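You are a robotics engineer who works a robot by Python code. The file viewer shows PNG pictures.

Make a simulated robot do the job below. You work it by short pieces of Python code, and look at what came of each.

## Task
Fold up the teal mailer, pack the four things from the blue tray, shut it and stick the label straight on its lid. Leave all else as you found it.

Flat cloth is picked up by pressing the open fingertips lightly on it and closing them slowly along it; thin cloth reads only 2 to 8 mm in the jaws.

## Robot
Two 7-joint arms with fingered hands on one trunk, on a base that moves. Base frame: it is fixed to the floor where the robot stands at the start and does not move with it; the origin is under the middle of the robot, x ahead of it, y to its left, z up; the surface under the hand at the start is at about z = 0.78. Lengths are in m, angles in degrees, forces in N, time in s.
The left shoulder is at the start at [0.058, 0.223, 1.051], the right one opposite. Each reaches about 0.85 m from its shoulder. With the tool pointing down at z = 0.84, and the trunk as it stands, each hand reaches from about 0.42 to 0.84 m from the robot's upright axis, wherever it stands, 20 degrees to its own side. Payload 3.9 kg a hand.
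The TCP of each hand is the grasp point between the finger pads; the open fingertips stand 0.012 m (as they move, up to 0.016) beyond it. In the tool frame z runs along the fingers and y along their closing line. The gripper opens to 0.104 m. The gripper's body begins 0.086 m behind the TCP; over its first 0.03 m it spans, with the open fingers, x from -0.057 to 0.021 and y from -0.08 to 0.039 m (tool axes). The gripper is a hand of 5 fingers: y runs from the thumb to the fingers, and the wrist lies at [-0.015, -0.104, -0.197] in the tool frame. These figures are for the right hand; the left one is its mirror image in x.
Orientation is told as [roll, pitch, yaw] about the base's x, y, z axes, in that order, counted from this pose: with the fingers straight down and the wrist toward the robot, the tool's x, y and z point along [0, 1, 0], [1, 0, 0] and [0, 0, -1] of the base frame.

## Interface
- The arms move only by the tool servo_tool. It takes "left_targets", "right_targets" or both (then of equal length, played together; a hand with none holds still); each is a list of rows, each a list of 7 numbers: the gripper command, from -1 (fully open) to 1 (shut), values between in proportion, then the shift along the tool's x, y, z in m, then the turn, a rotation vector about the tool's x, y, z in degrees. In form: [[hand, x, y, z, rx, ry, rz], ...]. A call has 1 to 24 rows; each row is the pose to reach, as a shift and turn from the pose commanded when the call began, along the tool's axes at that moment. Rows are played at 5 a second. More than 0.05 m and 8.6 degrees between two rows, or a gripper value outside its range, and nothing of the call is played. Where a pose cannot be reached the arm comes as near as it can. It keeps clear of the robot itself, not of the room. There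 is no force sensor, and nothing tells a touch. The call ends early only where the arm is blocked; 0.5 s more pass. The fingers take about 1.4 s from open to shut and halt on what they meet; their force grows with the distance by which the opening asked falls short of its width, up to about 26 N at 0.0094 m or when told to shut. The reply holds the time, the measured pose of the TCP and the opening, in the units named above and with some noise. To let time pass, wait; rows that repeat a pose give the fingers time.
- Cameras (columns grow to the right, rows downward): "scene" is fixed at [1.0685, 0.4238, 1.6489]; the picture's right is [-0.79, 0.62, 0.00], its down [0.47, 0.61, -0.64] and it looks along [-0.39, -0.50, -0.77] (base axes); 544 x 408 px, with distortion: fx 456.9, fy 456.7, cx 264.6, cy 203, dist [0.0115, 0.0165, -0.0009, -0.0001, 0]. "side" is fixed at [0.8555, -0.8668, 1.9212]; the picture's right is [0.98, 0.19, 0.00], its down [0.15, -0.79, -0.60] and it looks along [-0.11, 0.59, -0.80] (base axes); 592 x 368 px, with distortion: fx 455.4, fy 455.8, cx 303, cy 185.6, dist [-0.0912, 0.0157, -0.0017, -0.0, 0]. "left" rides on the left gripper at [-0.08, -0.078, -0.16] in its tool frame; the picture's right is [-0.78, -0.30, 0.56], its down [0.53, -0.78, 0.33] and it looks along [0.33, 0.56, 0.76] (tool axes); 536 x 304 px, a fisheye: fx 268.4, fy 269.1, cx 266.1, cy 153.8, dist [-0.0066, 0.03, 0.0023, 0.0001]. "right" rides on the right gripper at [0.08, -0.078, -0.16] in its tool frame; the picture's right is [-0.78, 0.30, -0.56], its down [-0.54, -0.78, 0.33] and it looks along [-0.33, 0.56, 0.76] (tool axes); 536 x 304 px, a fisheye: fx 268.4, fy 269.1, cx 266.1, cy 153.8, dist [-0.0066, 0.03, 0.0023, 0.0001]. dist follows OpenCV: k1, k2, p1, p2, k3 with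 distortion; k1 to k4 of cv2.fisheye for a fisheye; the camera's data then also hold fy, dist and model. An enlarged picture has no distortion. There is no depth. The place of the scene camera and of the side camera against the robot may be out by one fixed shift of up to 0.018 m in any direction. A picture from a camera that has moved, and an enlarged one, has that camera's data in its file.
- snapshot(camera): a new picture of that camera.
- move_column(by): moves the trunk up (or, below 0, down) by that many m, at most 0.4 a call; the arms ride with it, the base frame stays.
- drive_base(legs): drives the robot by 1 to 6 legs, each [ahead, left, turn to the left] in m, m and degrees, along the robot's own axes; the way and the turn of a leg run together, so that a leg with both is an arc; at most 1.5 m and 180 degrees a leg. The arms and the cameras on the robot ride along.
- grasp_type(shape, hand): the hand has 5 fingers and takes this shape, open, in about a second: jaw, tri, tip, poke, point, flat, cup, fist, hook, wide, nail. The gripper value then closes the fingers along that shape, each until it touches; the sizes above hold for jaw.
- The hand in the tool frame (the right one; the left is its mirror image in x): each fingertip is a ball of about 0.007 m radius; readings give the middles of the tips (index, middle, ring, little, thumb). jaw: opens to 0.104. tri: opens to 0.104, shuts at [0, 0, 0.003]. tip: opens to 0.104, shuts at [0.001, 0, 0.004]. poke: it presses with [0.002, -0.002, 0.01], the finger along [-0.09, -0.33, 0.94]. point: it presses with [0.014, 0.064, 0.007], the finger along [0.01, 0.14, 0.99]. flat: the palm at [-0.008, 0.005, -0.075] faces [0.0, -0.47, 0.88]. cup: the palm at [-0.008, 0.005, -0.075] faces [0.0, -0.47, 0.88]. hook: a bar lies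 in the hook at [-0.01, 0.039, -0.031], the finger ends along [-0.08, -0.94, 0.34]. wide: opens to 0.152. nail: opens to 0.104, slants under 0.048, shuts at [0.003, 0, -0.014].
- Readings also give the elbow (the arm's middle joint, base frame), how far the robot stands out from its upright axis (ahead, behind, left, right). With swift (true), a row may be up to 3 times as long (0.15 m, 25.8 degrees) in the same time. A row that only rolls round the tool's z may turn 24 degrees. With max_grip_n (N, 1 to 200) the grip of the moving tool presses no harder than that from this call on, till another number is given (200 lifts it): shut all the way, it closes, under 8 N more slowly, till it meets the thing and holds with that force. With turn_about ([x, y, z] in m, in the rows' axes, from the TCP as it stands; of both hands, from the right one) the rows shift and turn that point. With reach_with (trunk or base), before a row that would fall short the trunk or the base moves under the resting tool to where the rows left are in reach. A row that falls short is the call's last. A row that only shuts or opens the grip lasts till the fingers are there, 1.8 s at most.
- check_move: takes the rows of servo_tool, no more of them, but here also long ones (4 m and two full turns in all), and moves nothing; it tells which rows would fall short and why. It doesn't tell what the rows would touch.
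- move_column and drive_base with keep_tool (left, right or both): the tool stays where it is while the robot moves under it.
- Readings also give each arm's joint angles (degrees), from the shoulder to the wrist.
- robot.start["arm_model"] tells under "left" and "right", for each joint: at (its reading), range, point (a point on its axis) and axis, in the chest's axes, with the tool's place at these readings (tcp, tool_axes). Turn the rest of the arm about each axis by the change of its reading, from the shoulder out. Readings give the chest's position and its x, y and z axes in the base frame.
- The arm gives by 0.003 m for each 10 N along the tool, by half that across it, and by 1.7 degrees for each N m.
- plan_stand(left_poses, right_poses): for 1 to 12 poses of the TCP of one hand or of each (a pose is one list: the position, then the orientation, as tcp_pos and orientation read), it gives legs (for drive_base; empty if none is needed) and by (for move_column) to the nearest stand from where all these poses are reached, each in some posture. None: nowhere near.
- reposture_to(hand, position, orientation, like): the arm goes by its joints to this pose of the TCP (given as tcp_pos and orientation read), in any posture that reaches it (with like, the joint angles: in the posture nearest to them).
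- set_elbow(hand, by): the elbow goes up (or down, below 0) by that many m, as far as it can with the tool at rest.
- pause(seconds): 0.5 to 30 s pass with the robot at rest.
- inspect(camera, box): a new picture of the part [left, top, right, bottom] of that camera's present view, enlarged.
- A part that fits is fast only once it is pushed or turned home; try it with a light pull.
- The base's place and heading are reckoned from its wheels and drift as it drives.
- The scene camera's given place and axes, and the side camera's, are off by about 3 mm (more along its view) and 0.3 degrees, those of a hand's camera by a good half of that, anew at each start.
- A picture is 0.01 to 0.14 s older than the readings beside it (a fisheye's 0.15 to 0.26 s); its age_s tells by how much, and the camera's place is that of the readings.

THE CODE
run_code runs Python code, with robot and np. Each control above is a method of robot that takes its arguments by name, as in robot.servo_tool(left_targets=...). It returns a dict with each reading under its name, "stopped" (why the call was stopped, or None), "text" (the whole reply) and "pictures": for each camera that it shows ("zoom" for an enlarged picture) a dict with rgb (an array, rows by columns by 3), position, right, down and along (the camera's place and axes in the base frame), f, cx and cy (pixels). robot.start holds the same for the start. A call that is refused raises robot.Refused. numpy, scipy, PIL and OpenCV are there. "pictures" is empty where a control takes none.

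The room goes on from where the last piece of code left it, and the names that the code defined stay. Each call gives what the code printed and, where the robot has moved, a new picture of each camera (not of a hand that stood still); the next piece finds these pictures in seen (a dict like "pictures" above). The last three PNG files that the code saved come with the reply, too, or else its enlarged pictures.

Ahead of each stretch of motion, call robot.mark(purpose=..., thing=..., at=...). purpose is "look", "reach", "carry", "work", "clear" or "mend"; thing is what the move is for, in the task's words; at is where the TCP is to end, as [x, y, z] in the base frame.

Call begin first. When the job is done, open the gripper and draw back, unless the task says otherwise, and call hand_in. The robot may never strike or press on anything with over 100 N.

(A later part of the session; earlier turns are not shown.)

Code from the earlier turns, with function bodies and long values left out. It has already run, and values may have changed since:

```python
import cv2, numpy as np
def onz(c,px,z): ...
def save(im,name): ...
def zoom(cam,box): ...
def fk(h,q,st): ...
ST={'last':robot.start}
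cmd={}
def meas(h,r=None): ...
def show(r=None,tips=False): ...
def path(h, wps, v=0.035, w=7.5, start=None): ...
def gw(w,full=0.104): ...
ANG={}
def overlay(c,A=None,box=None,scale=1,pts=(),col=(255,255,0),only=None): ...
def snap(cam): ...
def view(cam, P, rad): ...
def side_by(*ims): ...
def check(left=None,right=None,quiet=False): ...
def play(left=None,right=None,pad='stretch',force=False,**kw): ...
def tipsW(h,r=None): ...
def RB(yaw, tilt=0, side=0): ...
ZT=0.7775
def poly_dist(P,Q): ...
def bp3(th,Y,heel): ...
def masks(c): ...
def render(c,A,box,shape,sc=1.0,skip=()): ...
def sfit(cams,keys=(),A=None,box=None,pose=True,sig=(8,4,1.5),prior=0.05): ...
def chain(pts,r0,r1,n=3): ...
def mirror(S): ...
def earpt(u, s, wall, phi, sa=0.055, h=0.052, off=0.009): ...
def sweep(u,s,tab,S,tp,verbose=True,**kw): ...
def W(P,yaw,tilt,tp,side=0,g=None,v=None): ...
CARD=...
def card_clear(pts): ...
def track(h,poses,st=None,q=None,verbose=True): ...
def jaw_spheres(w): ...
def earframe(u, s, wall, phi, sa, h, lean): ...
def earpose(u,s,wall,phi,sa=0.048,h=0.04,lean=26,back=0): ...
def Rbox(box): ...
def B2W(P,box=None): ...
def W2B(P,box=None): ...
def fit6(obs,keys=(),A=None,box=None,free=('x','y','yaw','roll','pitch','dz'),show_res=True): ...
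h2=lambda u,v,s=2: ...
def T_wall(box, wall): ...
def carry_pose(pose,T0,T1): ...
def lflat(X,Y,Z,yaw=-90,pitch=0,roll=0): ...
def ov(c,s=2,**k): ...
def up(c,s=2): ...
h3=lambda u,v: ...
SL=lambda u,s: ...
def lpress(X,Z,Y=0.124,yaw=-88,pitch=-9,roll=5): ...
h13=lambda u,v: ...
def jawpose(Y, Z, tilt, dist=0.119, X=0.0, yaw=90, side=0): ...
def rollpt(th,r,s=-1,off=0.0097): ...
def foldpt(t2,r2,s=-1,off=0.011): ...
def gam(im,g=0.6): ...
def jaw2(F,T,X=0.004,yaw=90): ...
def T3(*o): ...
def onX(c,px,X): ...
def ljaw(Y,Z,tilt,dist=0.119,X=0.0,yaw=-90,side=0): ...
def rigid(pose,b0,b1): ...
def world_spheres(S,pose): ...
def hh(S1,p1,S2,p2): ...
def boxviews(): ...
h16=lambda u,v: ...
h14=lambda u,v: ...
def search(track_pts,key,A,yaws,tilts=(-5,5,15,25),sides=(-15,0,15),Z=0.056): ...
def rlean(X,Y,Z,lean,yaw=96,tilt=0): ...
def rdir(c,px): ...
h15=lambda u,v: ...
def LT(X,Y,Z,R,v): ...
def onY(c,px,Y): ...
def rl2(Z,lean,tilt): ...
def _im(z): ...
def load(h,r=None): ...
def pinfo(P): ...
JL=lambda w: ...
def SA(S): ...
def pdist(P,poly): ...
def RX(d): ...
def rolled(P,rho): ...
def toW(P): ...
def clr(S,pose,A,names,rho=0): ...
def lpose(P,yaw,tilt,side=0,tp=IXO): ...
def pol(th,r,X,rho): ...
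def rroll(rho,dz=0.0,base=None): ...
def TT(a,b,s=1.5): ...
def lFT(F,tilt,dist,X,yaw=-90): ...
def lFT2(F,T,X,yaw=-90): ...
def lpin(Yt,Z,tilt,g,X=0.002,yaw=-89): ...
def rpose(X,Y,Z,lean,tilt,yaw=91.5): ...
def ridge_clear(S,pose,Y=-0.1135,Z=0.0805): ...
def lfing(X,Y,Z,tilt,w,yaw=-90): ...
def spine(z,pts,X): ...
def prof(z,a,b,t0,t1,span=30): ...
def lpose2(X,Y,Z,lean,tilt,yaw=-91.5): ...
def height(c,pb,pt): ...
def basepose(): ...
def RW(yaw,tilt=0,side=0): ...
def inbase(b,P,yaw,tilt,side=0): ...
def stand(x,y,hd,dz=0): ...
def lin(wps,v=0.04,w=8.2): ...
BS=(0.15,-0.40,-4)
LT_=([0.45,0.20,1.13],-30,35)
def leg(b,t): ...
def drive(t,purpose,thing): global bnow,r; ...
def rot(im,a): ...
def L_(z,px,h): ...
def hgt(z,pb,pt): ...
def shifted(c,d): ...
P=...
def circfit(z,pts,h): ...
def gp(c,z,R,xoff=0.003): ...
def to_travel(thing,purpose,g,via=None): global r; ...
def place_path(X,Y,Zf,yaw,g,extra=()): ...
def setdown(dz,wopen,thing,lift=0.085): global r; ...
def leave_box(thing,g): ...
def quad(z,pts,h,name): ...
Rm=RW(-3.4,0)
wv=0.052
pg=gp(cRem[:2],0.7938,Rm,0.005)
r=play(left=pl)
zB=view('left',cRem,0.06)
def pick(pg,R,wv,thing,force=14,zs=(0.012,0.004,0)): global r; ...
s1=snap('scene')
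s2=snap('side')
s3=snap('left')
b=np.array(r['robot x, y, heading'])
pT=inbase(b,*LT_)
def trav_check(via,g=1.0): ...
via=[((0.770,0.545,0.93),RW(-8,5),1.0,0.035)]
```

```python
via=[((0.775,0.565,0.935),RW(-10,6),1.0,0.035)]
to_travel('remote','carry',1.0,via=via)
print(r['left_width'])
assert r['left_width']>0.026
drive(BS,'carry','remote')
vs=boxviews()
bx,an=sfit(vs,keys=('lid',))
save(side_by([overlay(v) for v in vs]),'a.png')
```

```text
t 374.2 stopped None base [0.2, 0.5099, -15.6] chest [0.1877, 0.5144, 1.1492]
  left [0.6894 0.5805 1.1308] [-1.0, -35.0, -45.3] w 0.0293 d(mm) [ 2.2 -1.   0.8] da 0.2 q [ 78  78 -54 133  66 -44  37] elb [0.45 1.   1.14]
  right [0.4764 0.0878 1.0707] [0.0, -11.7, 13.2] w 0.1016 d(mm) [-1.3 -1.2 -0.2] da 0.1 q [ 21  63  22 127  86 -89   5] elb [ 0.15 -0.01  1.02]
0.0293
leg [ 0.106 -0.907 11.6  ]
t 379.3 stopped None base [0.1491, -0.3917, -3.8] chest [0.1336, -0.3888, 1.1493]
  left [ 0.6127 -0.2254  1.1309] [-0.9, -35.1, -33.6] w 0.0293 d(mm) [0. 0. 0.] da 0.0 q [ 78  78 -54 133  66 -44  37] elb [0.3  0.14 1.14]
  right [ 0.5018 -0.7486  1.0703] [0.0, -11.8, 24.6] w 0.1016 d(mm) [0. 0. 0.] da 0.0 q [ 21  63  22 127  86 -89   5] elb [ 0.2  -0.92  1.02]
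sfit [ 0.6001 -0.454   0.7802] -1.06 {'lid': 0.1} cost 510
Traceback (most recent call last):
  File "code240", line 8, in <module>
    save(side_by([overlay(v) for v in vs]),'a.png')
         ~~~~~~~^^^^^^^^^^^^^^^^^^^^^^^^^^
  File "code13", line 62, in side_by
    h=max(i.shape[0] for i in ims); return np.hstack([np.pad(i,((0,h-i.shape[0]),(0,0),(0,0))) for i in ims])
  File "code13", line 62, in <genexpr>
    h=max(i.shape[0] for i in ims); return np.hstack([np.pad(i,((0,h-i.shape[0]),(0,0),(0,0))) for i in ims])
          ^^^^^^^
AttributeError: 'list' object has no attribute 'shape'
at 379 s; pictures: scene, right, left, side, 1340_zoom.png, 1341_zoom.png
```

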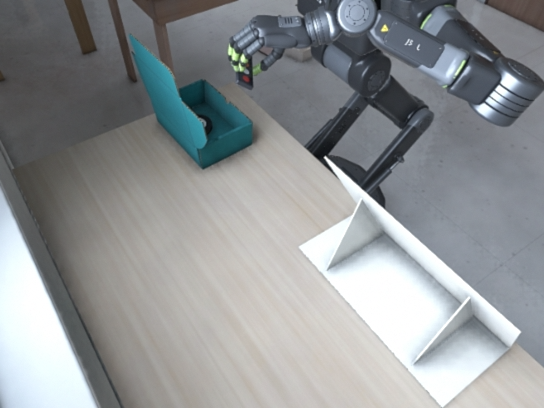

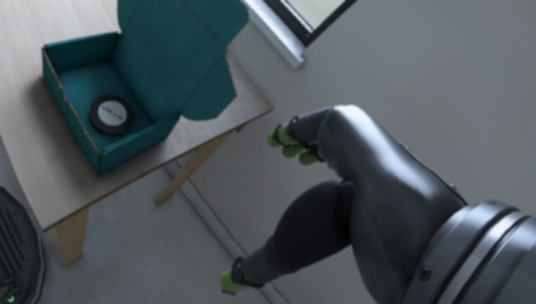

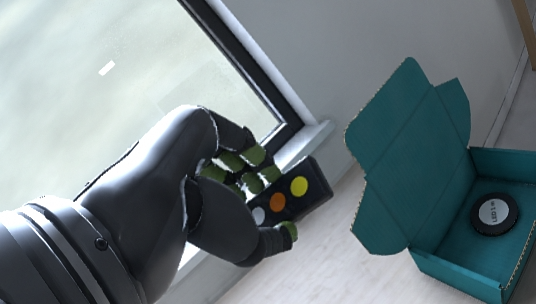

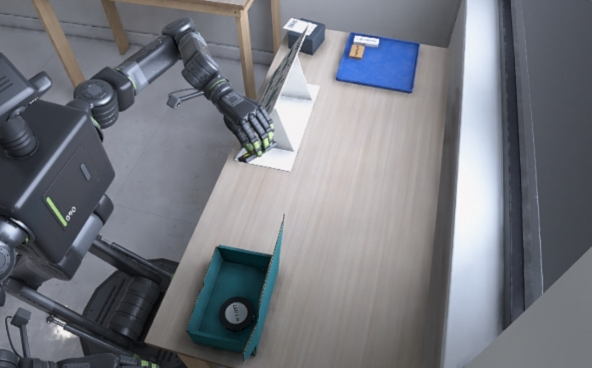

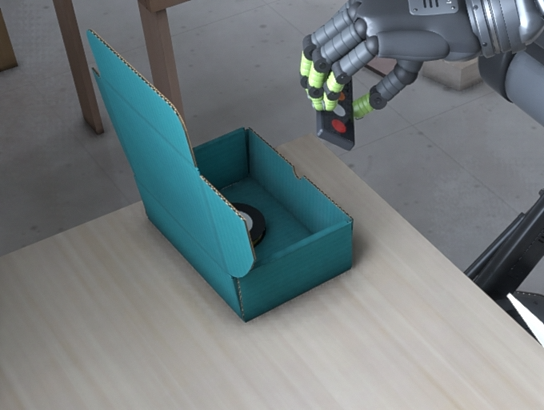

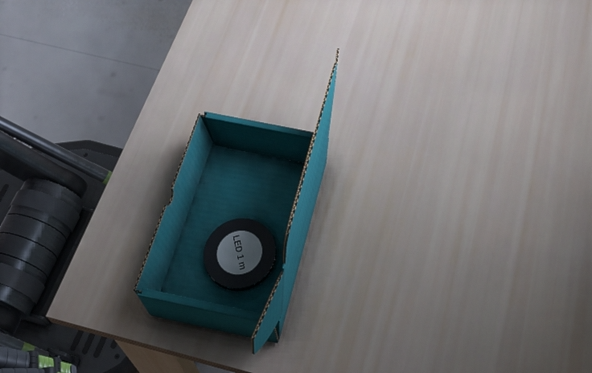

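```python
zl=view('left',toW([0,0,0.06]),0.17); zr=view('right',toW([0,0,0.06]),0.17)
save(overlay(zl,scale=2),'a.png'); save(overlay(zr,scale=2),'b.png')
bl,_=sfit([zl],keys=()); br,_=sfit([zr],keys=()); bb,_=sfit([zl,zr],keys=())
ex=[(0.005+dx,dy,0.004,0.008) for dx in (-0.04,0,0.04) for dy in (-0.011,0.011)]
print(JL(0.09)[0])
```

```text
sfit [ 0.6001 -0.4583  0.7802] -0.75 {} cost 1356
sfit [ 0.5989 -0.4551  0.7802] -0.51 {} cost 919
sfit [ 0.5991 -0.4564  0.7802] -0.37 {} cost 2563
(array([ 0.038 ,  0.0169, -0.0868]), 0.019)
at 379 s; pictures: a.png, b.png
```

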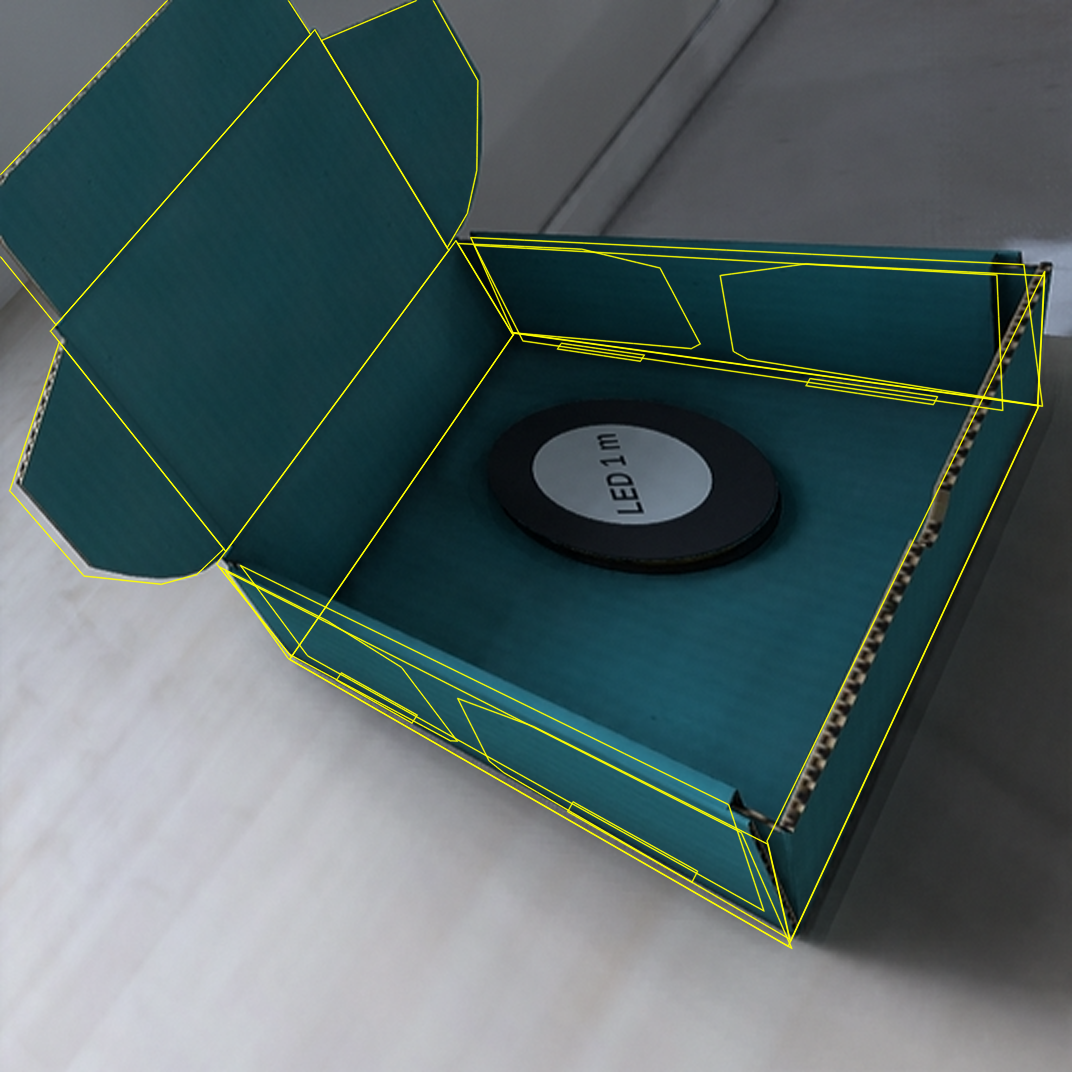

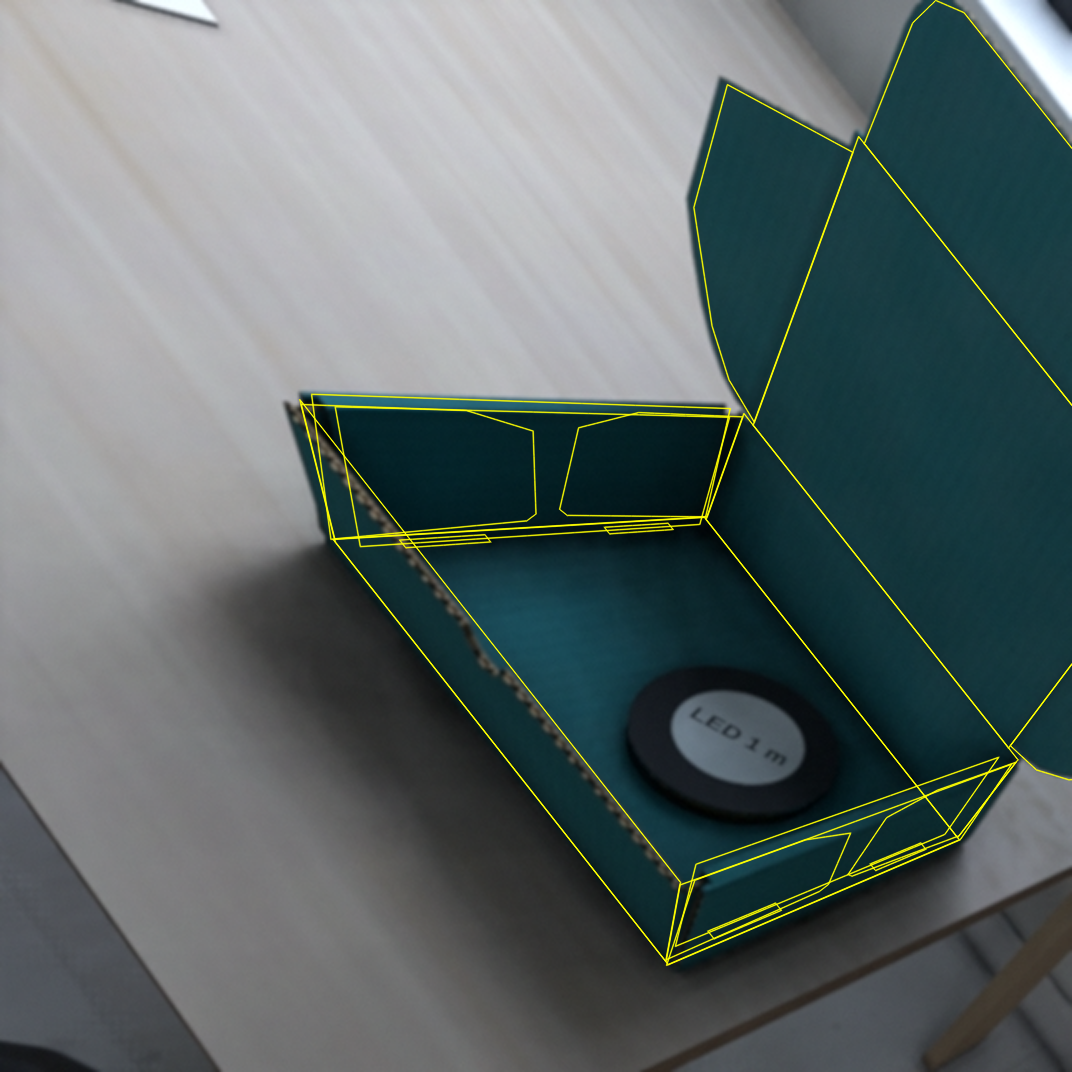

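```python
ex=[(np.array([0.005+dx,dy,0.004]),0.008) for dx in (-0.04,0,0.04) for dy in (-0.011,0.011)]
pl=place_path(0.002,0.054,0.0136,-88,1.0,extra=ex)
print(check(pl))
```

```text
12 [(109, 'tuck'), (85, 'tuck'), (63, 'tuck'), (49, 'tuck'), (49, 'tuck'), (52, 'lid'), (47, 'lid'), (43, 'iL'), (14, 'iL'), (-4, 'iL'), (-10, 'iL'), (-12, 'iL')]
card 0.07651306823772822
True
at 379 s; pictures: scene, side
```

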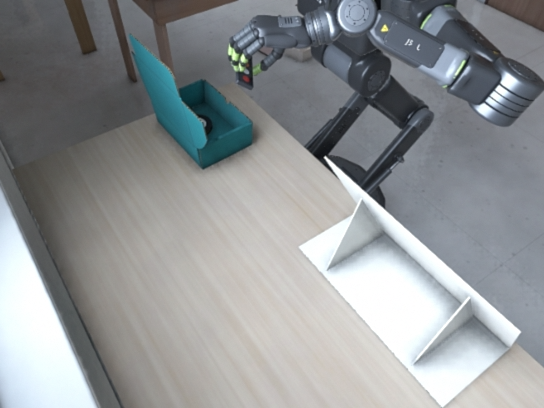

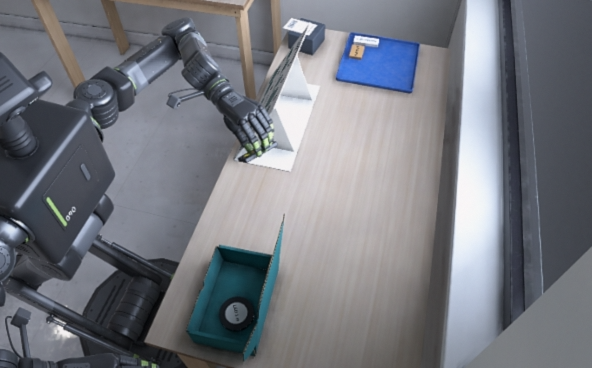

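```python
def place_path(X,Y,Zf,yaw,g,w=0.045,tilt=0,extra=()):
    wps=[(toW([X-0.02,Y+0.04,0.20]),RB(yaw*0.8,10),g,0.045),(toW([X-0.003,Y+0.0,0.105]),RB(yaw,tilt),g,0.035),(toW([X,Y,Zf+0.014]),RB(yaw,tilt),g,0.028)]
    pl=path('left',wps,w=8.2)
    S=list(JL(w))+list(extra)
    cs_=[clr(S,q,ANG,['oL','iL','iR','F','B','wL','wR','lid','tuck']) for q in pl+[(toW([X,Y,Zf]),RB(yaw,tilt))]]
    print(len(pl),[min((v,k) for k,v in c.items() if k!='tab') for c in cs_], cs_[-1])
    t=track('left',[q[:2] for q in pl],verbose=False); print('card',min(card_clear(fk('left',q,stand(*bnow))[2]) for q in t))
    return pl
for Y,tl in ((0.05,0),(0.05,-5),(0.047,-4)):
    pl=place_path(0.002,Y,0.0136,-88,1.0,w=0.042,tilt=tl,extra=ex)
# reel edge
pts=[(490,470),(640,402),(780,490),(650,556),(540,520),(740,440)]
zl2=dict(zl)
P=np.array([W2B(onz(zl,np.array(p)/2,ZT+0.0024+0.012)) for p in pts]); print(P.round(4)); print(circfit(P[:,:2]))
```

```text
12 [(122, 'tuck'), (100, 'tuck'), (78, 'tuck'), (60, 'tuck'), (56, 'tuck'), (56, 'tuck'), (49, 'lid'), (43, 'lid'), (33, 'iL'), (20, 'iL'), (11, 'iL'), (5, 'iL'), (4, 'iL')] {'oL': 10, 'iL': 4, 'iR': 101, 'F': 37, 'B': 23, 'wL': 30, 'wR': 111, 'lid': 28, 'tuck': 53, 'tab': 1}
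card 0.07664211587589359
12 [(122, 'tuck'), (100, 'tuck'), (78, 'tuck'), (60, 'tuck'), (56, 'tuck'), (56, 'tuck'), (49, 'lid'), (43, 'lid'), (35, 'iL'), (23, 'iL'), (14, 'iL'), (11, 'iL'), (9, 'iL')] {'oL': 15, 'iL': 9, 'iR': 98, 'F': 37, 'B': 23, 'wL': 33, 'wR': 108, 'lid': 28, 'tuck': 44, 'tab': 0}
card 0.07905850385433855
12 [(122, 'tuck'), (99, 'tuck'), (77, 'tuck'), (59, 'tuck'), (56, 'tuck'), (56, 'tuck'), (49, 'lid'), (43, 'lid'), (35, 'lid'), (25, 'iL'), (16, 'iL'), (13, 'iL'), (11, 'iL')] {'oL': 17, 'iL': 11, 'iR': 96, 'F': 37, 'B': 23, 'wL': 32, 'wR': 106, 'lid': 28, 'tuck': 45, 'tab': 0}
card 0.0788543933004329
[[ 0.0469 -0.0164  0.0144]
 [ 0.0126 -0.0769  0.0144]
 [-0.0376 -0.0448  0.0144]
 [-0.0155  0.0039  0.0144]
 [ 0.0205  0.003   0.0144]
 [-0.0212 -0.0661  0.0144]]
Traceback (most recent call last):
  File "code243", line 14, in <module>
    P=np.array([W2B(onz(zl,np.array(p)/2,ZT+0.0024+0.012)) for p in pts]); print(P.round(4)); print(circfit(P[:,:2]))
                                                                                                    ~~~~~~~^^^^^^^^^
TypeError: circfit() missing 2 required positional arguments: 'pts' and 'h'
at 379 s; pictures: none, as the robot has not moved
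```

```python
pl=place_path(0.002,0.048,0.0142,-88,1.0,w=0.042,tilt=-3,extra=ex)
robot.mark(purpose='carry',thing='remote',at=[float(x) for x in pl[-1][0]])
r=play(left=pl); show(r); print('tcp box',np.round(W2B(meas('left')[0]),4))
zs=view('side',toW([0,0.03,0.03]),0.13); save(gam(zs['rgb'],0.7),'a.png')
zl=view('left',meas('left')[0],0.08); save(gam(zl['rgb'],0.7),'b.png')
```

```text
12 [(122, 'tuck'), (100, 'tuck'), (77, 'tuck'), (60, 'tuck'), (56, 'tuck'), (56, 'tuck'), (49, 'lid'), (43, 'lid'), (35, 'lid'), (23, 'iL'), (15, 'iL'), (11, 'iL'), (9, 'iL')] {'oL': 15, 'iL': 9, 'iR': 97, 'F': 37, 'B': 23, 'wL': 32, 'wR': 107, 'lid': 28, 'tuck': 47, 'tab': 1}
card 0.07808519644049625
t 382.6 stopped None base [0.149, -0.3917, -3.8] chest [0.1357, -0.3911, 1.149]
  left [ 0.6028 -0.4091  0.808 ] [-0.4, 2.6, -89.5] w 0.0293 d(mm) [-0.2 -3.1  2.3] da 0.7 q [ 69  29 -80  91  86 -57 -30] elb [ 0.47 -0.05  1.03]
  right [ 0.5033 -0.7504  1.07  ] [0.1, -11.8, 24.5] w 0.1016 d(mm) [ 1.5 -1.8 -0.3] da 0.1 q [ 21  63  22 127  86 -89   5] elb [ 0.2  -0.92  1.02]
tcp box [0.0019 0.0449 0.0305]
at 383 s; pictures: scene, left, side, a.png, b.png
```

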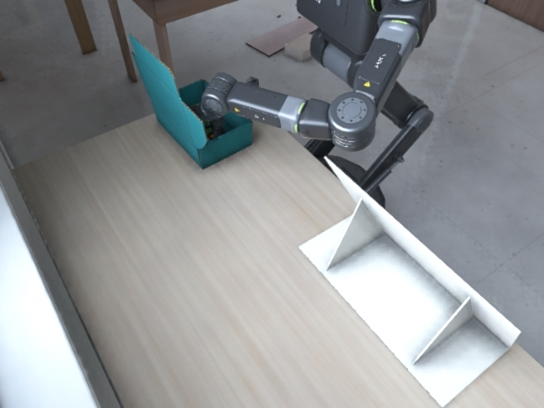

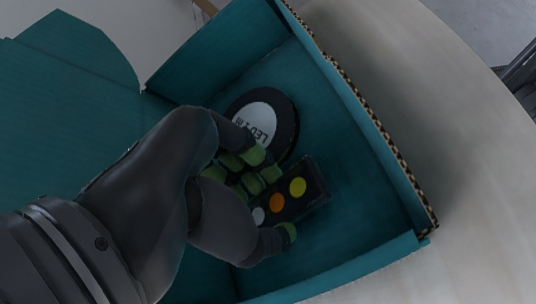

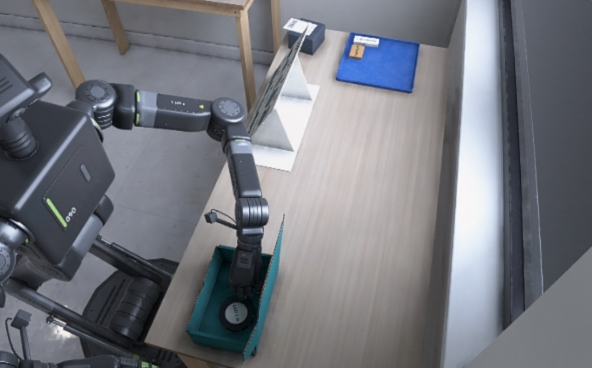

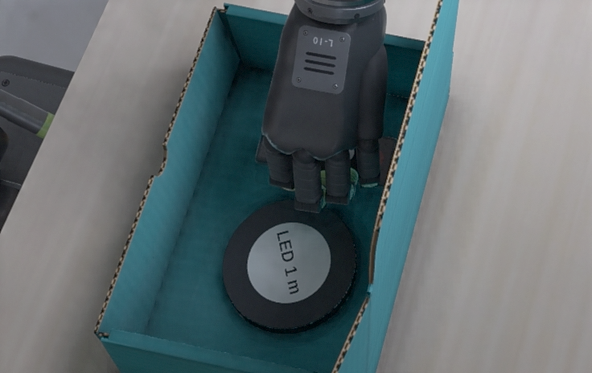

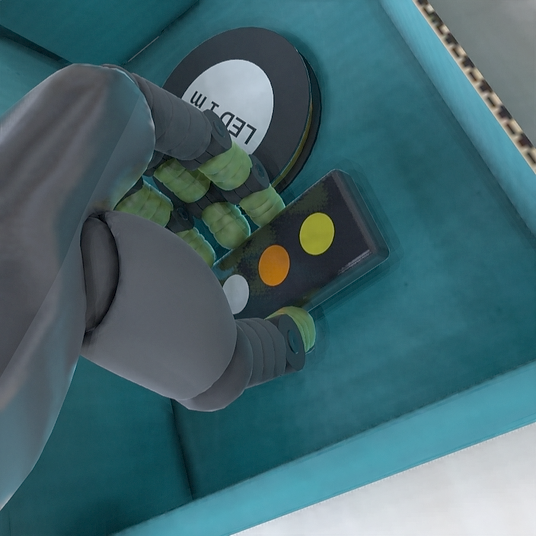

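```python
pz,Rp=setdown(0.0155,0.043,'remote')
zl=view('left',meas('left')[0],0.08); save(gam(zl['rgb'],0.7),'b.png')
```

```text
t 384.4 stopped None base [0.149, -0.3916, -3.8] chest [0.1335, -0.3909, 1.1486]
  left [ 0.6034 -0.4092  0.7964] [-0.2, 1.9, -89.4] w 0.0448 d(mm) [ 0.4 -3.2  6.2] da 1.2 q [ 68  29 -80  90  85 -56 -32] elb [ 0.47 -0.05  1.02]
  right [ 0.5038 -0.7491  1.0699] [0.1, -11.9, 24.5] w 0.1016 d(mm) [ 2.  -0.5 -0.4] da 0.2 q [ 21  63  22 127  86 -89   5] elb [ 0.2  -0.92  1.02]
tcp box [0.0025 0.0448 0.0189]
at 384 s; pictures: scene, left, side, b.png
```

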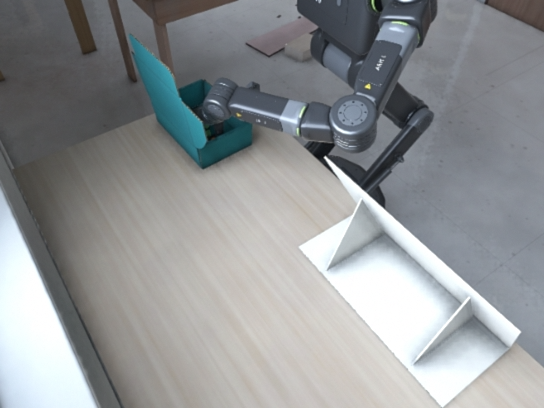

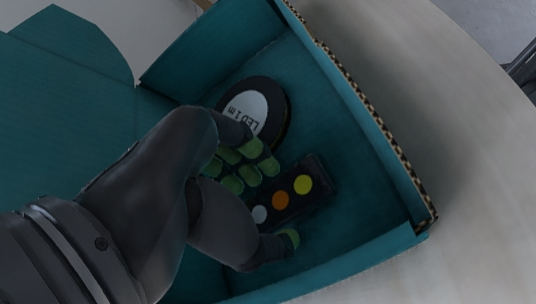

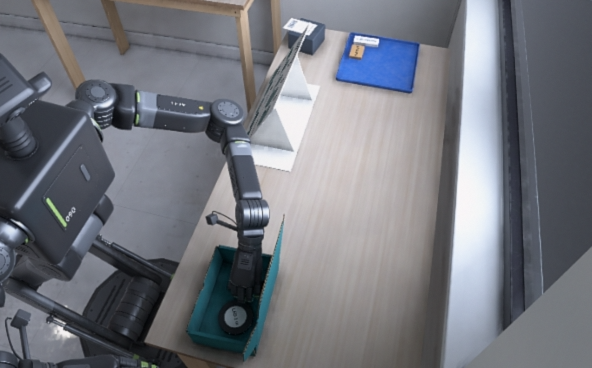

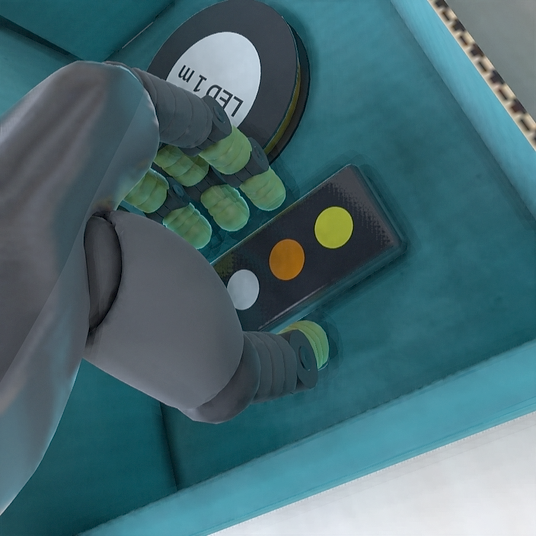

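```python
leave_box('remote',gw(0.07))
vs=boxviews(); bx,an=sfit(vs,keys=('lid',))
zs=view('side',toW([0,0.0,0.03]),0.14); save(gam(zs['rgb'],0.7),'a.png')
zl=view('left',toW([0,0,0.03]),0.14); save(gam(zl['rgb'],0.7),'b.png')
```

```text
t 387.7 stopped None base [0.149, -0.3917, -3.8] chest [0.134, -0.3893, 1.1496]
  left [ 0.6094 -0.2229  1.1324] [-0.9, -34.7, -33.7] w 0.0674 d(mm) [-1.9 -1.   2.4] da 0.4 q [ 77  78 -52 133  67 -44  37] elb [0.3  0.14 1.14]
  right [ 0.5025 -0.7492  1.0699] [0.1, -11.9, 24.5] w 0.1016 d(mm) [ 0.7 -0.6 -0.4] da 0.2 q [ 21  63  22 127  86 -89   5] elb [ 0.19 -0.91  1.02]
sfit [ 0.6001 -0.454   0.7802] -1.06 {'lid': 0.1} cost 723
at 388 s; pictures: scene, left, side, a.png, b.png
```

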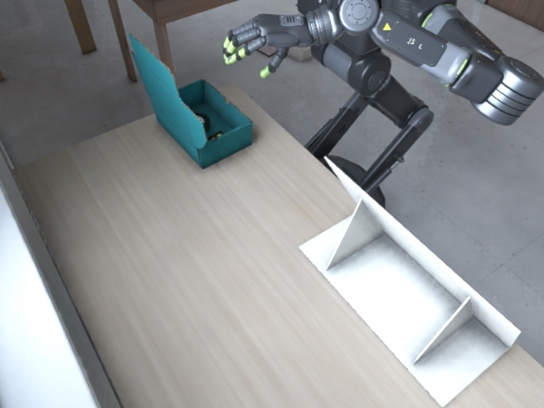

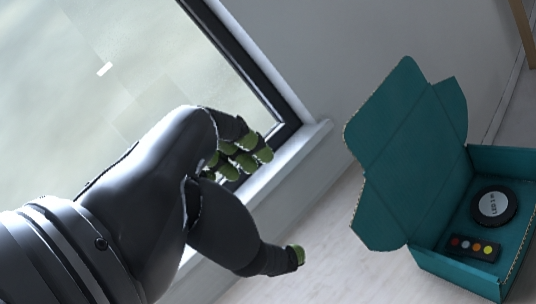

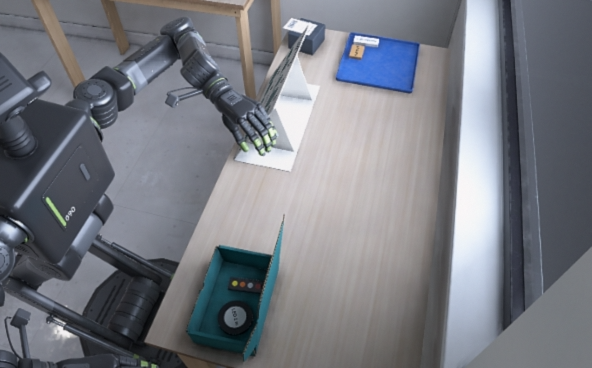

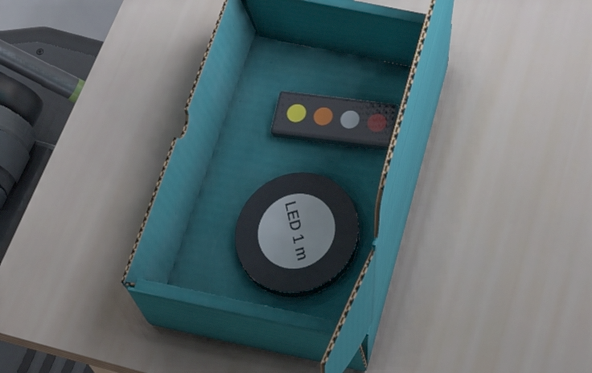

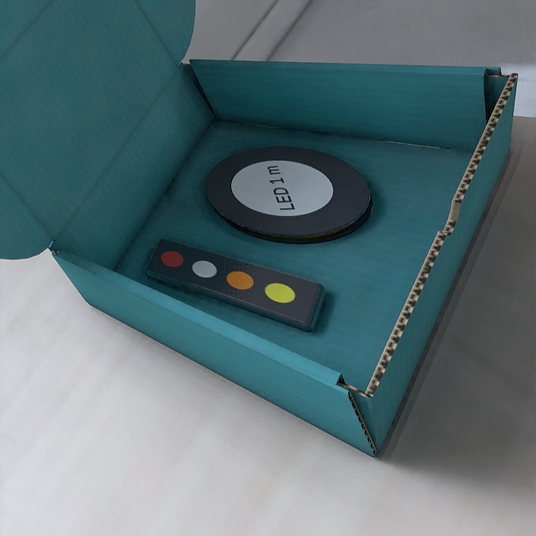

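```python
drive((0.197,0.512,-15),'reach','box of clips')
zl=view('left',[0.79,0.66,0.79],0.11); save(gam(up(zl['rgb'],2),0.8),'a.png')
pl=path('left',[((0.765,0.60,0.93),RW(-6,3),gw(0.066),0.04)],w=8.2)
t=track('left',[q[:2] for q in pl]); print(check(pl))
```

```text
leg [ -0.1     0.901 -11.2  ]
t 392.8 stopped None base [0.1908, 0.5136, -14.3] chest [0.1795, 0.517, 1.1502]
  left [0.6791 0.5964 1.1332] [-0.7, -34.7, -44.1] w 0.0674 d(mm) [0. 0. 0.] da 0.0 q [ 77  78 -52 133  67 -44  37] elb [0.43 1.01 1.14]
  right [0.4785 0.0974 1.0696] [0.0, -11.9, 14.2] w 0.1016 d(mm) [0. 0. 0.] da 0.0 q [ 21  63  22 127  86 -89   5] elb [ 0.15 -0.01  1.02]
Traceback (most recent call last):
  File "code247", line 2, in <module>
    zl=view('left',[0.79,0.66,0.79],0.11); save(gam(up(zl['rgb'],2),0.8),'a.png')
                                                    ~~^^^^^^^^^^^^^
  File "code93", line 3, in up
    def up(c,s=2): return cv2.resize(np.asarray(c['rgb']),None,fx=s,fy=s,interpolation=cv2.INTER_CUBIC)
                                                ~^^^^^^^
IndexError: only integers, slices (`:`), ellipsis (`...`), numpy.newaxis (`None`) and integer or boolean arrays are valid indices
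at 393 s; pictures: scene, right, left, side, 1372_zoom.png
```

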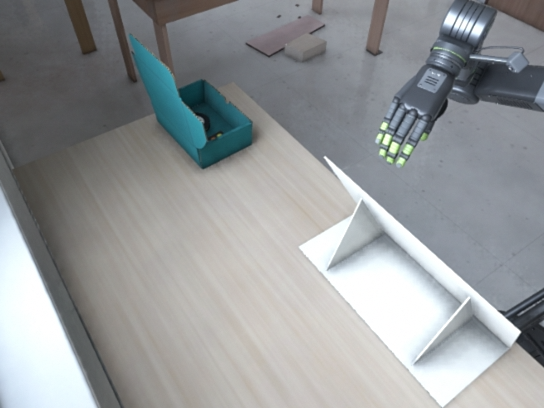

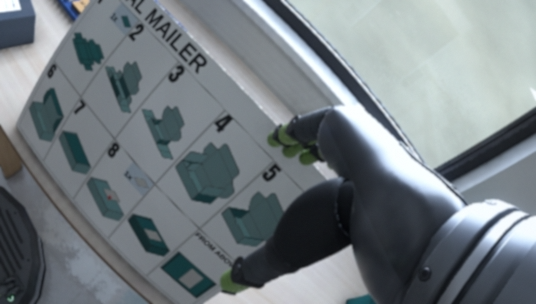

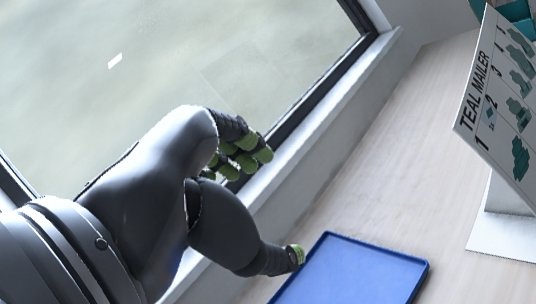

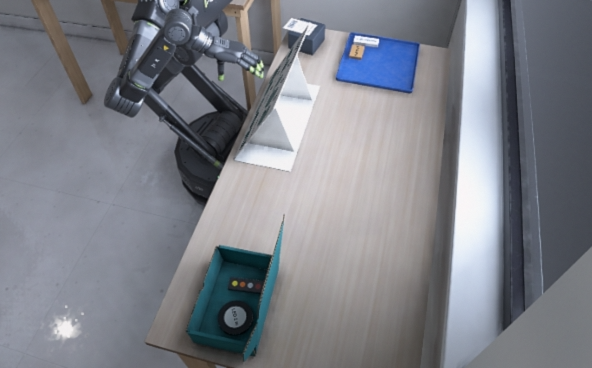

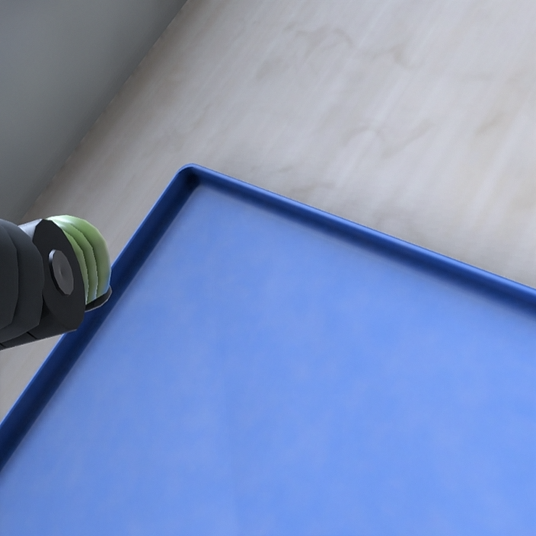

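```python
z1=zoom('right',[10,70,150,230]); z2=zoom('right',[100,150,260,304])
save(gam(up(z1,2),0.7),'a.png'); save(gam(up(z2,2),0.7),'b.png')
pl=path('left',[((0.765,0.60,0.93),RW(-6,3),gw(0.066),0.04)],w=8.2)
t=track('left',[q[:2] for q in pl]); print(check(pl))
```

```text
e 0.000 0.0 [ 76.  74. -54. 132.  61. -51.  42.] elb [0.45 1.   1.13] wr [0.56 0.73 1.22] card 0.301
  e 0.000 0.0 [ 75.  70. -56. 131.  55. -57.  47.] elb [0.47 0.99 1.12] wr [0.57 0.72 1.21] card 0.278
  e 0.000 0.0 [ 74.  66. -59. 129.  51. -64.  52.] elb [0.48 0.97 1.11] wr [0.58 0.7  1.19] card 0.254
  e 0.000 0.0 [ 74.  62. -61. 126.  48. -69.  56.] elb [0.5  0.96 1.1 ] wr [0.59 0.68 1.18] card 0.229
  e 0.000 0.0 [ 73.  58. -64. 121.  46. -74.  59.] elb [0.51 0.94 1.09] wr [0.61 0.66 1.16] card 0.204
  e 0.000 0.0 [ 73.  54. -66. 116.  44. -78.  61.] elb [0.53 0.92 1.08] wr [0.63 0.65 1.14] card 0.180
  e 0.000 0.0 [ 72.  50. -68. 110.  43. -82.  64.] elb [0.54 0.91 1.07] wr [0.65 0.63 1.12] card 0.159
True
at 393 s; pictures: scene, side, a.png, b.png
```

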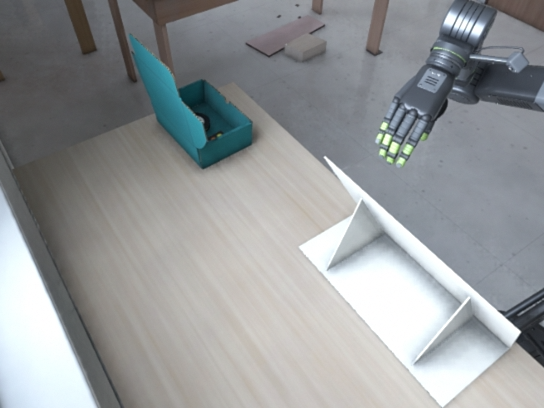

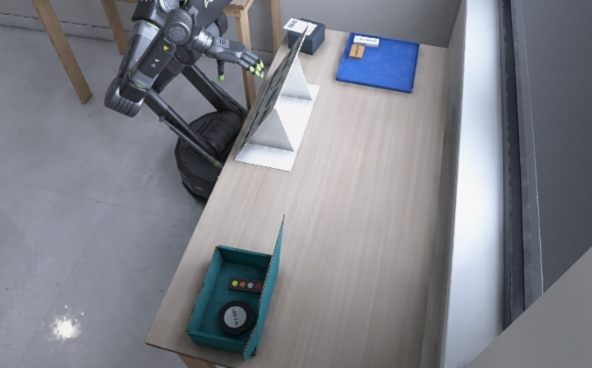

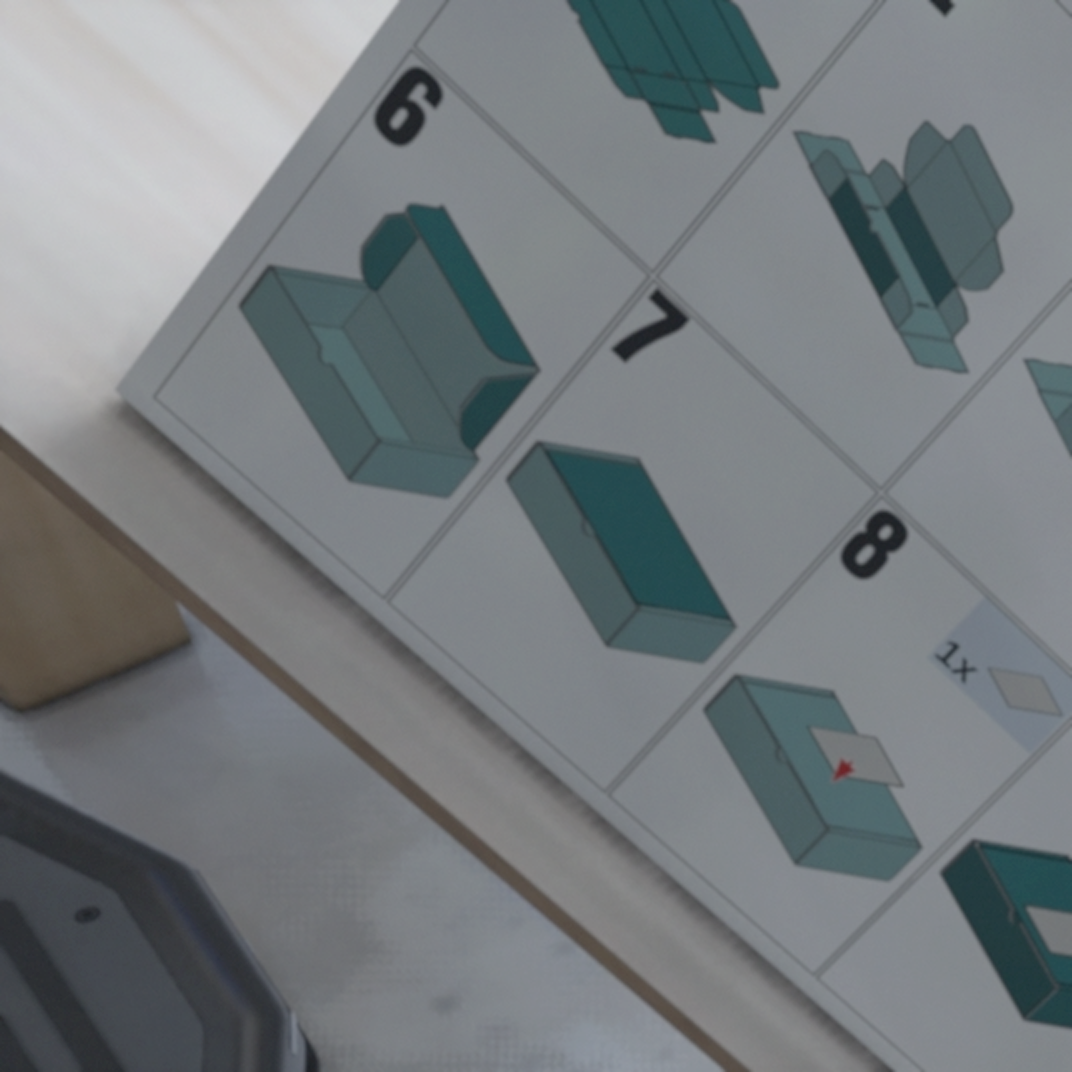

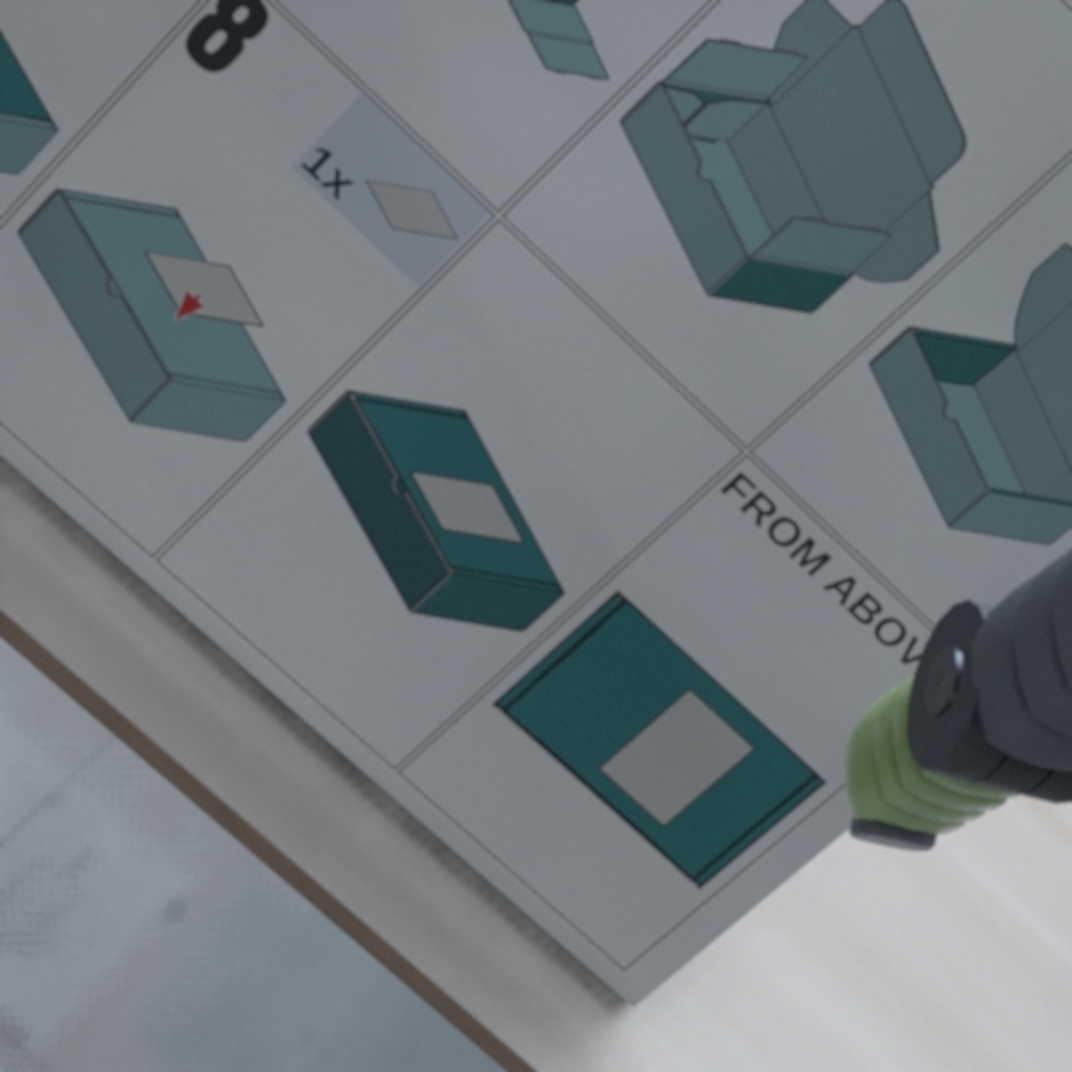

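```python
pl=path('left',[((0.765,0.625,0.90),RW(-4,0),gw(0.068),0.04)],w=8.2)
robot.mark(purpose='reach',thing='box of clips',at=[0.772,0.634,0.794])
r=play(left=pl); show(r)
zl=view('left',[0.785,0.66,0.795],0.10); save(gam(up(zl,2),0.8),'a.png')
```

```text
t 394.6 stopped None base [0.1907, 0.5136, -14.3] chest [0.1799, 0.5169, 1.1502]
  left [0.7617 0.6233 0.8982] [-0.4, 0.7, -4.2] w 0.0678 d(mm) [-3.3 -1.7 -1.8] da 0.8 q [ 68  53 -67 110  44 -80  64] elb [0.52 0.92 1.06]
  right [0.4797 0.0968 1.0694] [0.0, -11.8, 14.2] w 0.1016 d(mm) [ 1.2 -0.6 -0.2] da 0.1 q [ 21  63  22 127  86 -89   5] elb [ 0.15 -0.01  1.02]
at 395 s; pictures: scene, left, side, a.png
```

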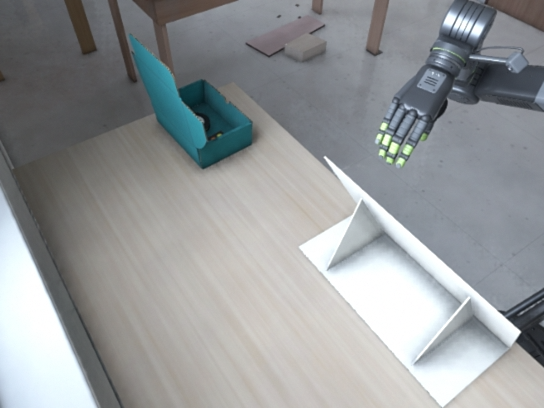

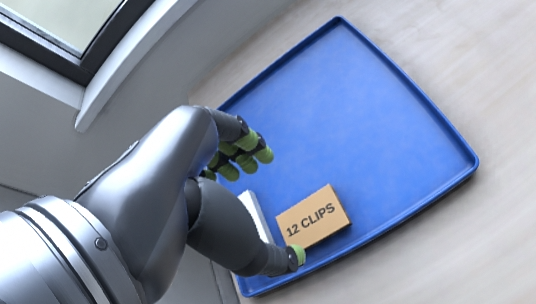

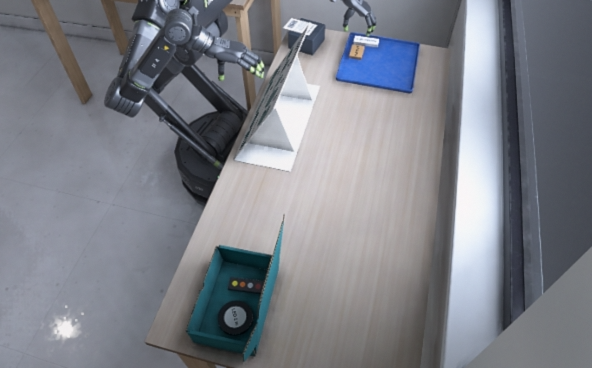

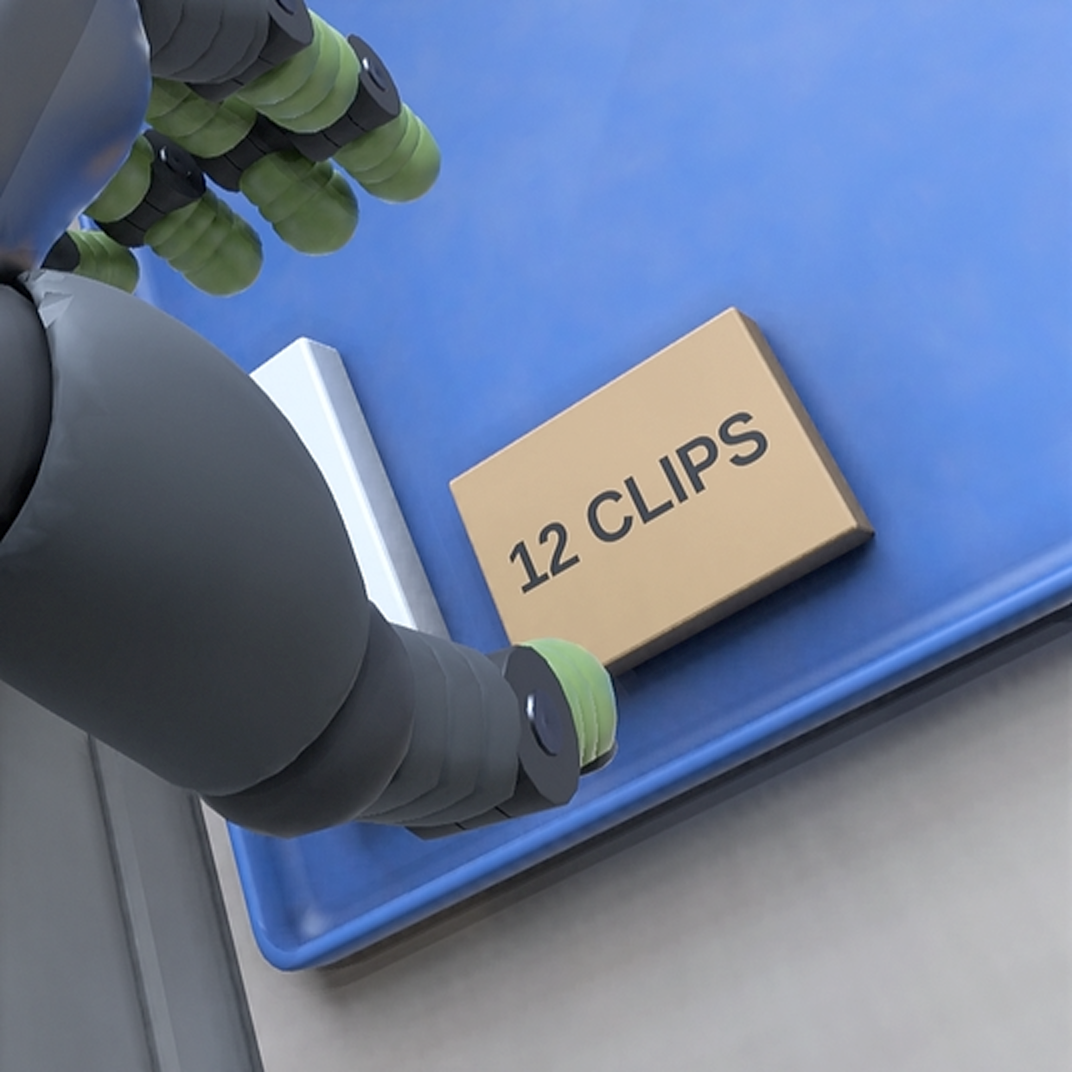

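```python
f=lambda p,h: onz(zl,np.array(p)/2-0.25,h).round(4)
for p in [(450,483),(733,307),(858,523),(612,662)]: print(p,f(p,0.7965))
print('bottom',f((874,536),0.784),f((622,675),0.784))
print('amp',f((303,337),0.799),f((418,628),0.799),f((336,348),0.784))
for h in (0.796,0.800): print('rim',h,[f(p,h) for p in [(600,812),(850,680),(1000,602)]])
print('rim outer bottom',[f(p,ZT) for p in [(600,842),(850,706),(1000,640)]])
```

```text
(450, 483) [0.7946 0.6716 0.7965]
(733, 307) [0.792  0.5989 0.7965]
(858, 523) [0.7442 0.6001 0.7965]
(612, 662) [0.7455 0.6551 0.7965]
bottom [0.7438 0.6012 0.784 ] [0.7454 0.6593 0.784 ]
amp [0.8454 0.6908 0.799 ] [0.7707 0.6904 0.799 ] [0.8465 0.6914 0.784 ]
rim 0.796 [array([0.7236, 0.6703, 0.796 ]), array([0.7224, 0.6159, 0.796 ]), array([0.7216, 0.5865, 0.796 ])]
rim 0.8 [array([0.723 , 0.6685, 0.8   ]), array([0.7218, 0.6149, 0.8   ]), array([0.721 , 0.5859, 0.8   ])]
rim outer bottom [array([0.7219, 0.6814, 0.7775]), array([0.7215, 0.623 , 0.7775]), array([0.719 , 0.5928, 0.7775])]
at 395 s; pictures: none, as the robot has not moved
```

```python
Rg=RW(-2,0); pg=gp((0.7712,0.6355),0.7945,Rg,xoff=0.004)
bias=meas('left')[0]-cmd['left'][0]
pl=path('left',[(pg+[0.001,0,0.05],Rg,gw(0.060),0.03),(pg+[0.001,0,0.024],Rg,gw(0.060),0.02)])
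robot.mark(purpose='reach',thing='box of clips',at=[float(x) for x in pg])
r=play(left=pl); show(r,tips=True); print(pg)
zl=view('left',pg,0.06); 
T=tipsW('left'); print(np.round(T,4))
pts=[np.array([t[0],t[1],0.7965]) for t in T]
im=overlay(zl,scale=2,pts=pts,only=()); save(gam(im,0.8),'a.png')
```

```text
t 395.9 stopped None base [0.1907, 0.5136, -14.3] chest [0.1798, 0.5171, 1.1503]
  left [0.768  0.6309 0.8159] [-0.6, 0.4, -2.4] w 0.0607 d(mm) [-4.  -0.6 -2.6] da 0.8 q [ 60  52 -71 104  36 -71  68] elb [0.52 0.92 1.04]
    tips [[-0.006, 0.0363, 0.0037], [0.0112, 0.037, 0.0041], [0.028, 0.0378, -0.0004], [0.0434, 0.0383, -0.0114], [-0.0005, -0.0392, 0.0027]]
  right [0.4796 0.0969 1.0694] [0.0, -11.8, 14.2] w 0.1016 d(mm) [ 1.1 -0.5 -0.2] da 0.1 q [ 21  63  22 127  86 -89   5] elb [ 0.15 -0.01  1.02]
    tips [[0.0065, 0.0575, 0.0034], [-0.0108, 0.0581, 0.0034], [-0.0281, 0.0599, -0.0002], [-0.0433, 0.0569, -0.019], [0.001, -0.0593, 0.0012]]
[0.771  0.6315 0.7945]
[[0.8038 0.6227 0.812 ]
 [0.8056 0.6398 0.8114]
 [0.8074 0.6566 0.8157]
 [0.8089 0.672  0.8266]
 [0.7288 0.6327 0.8135]]
at 396 s; pictures: scene, left, side, a.png
```

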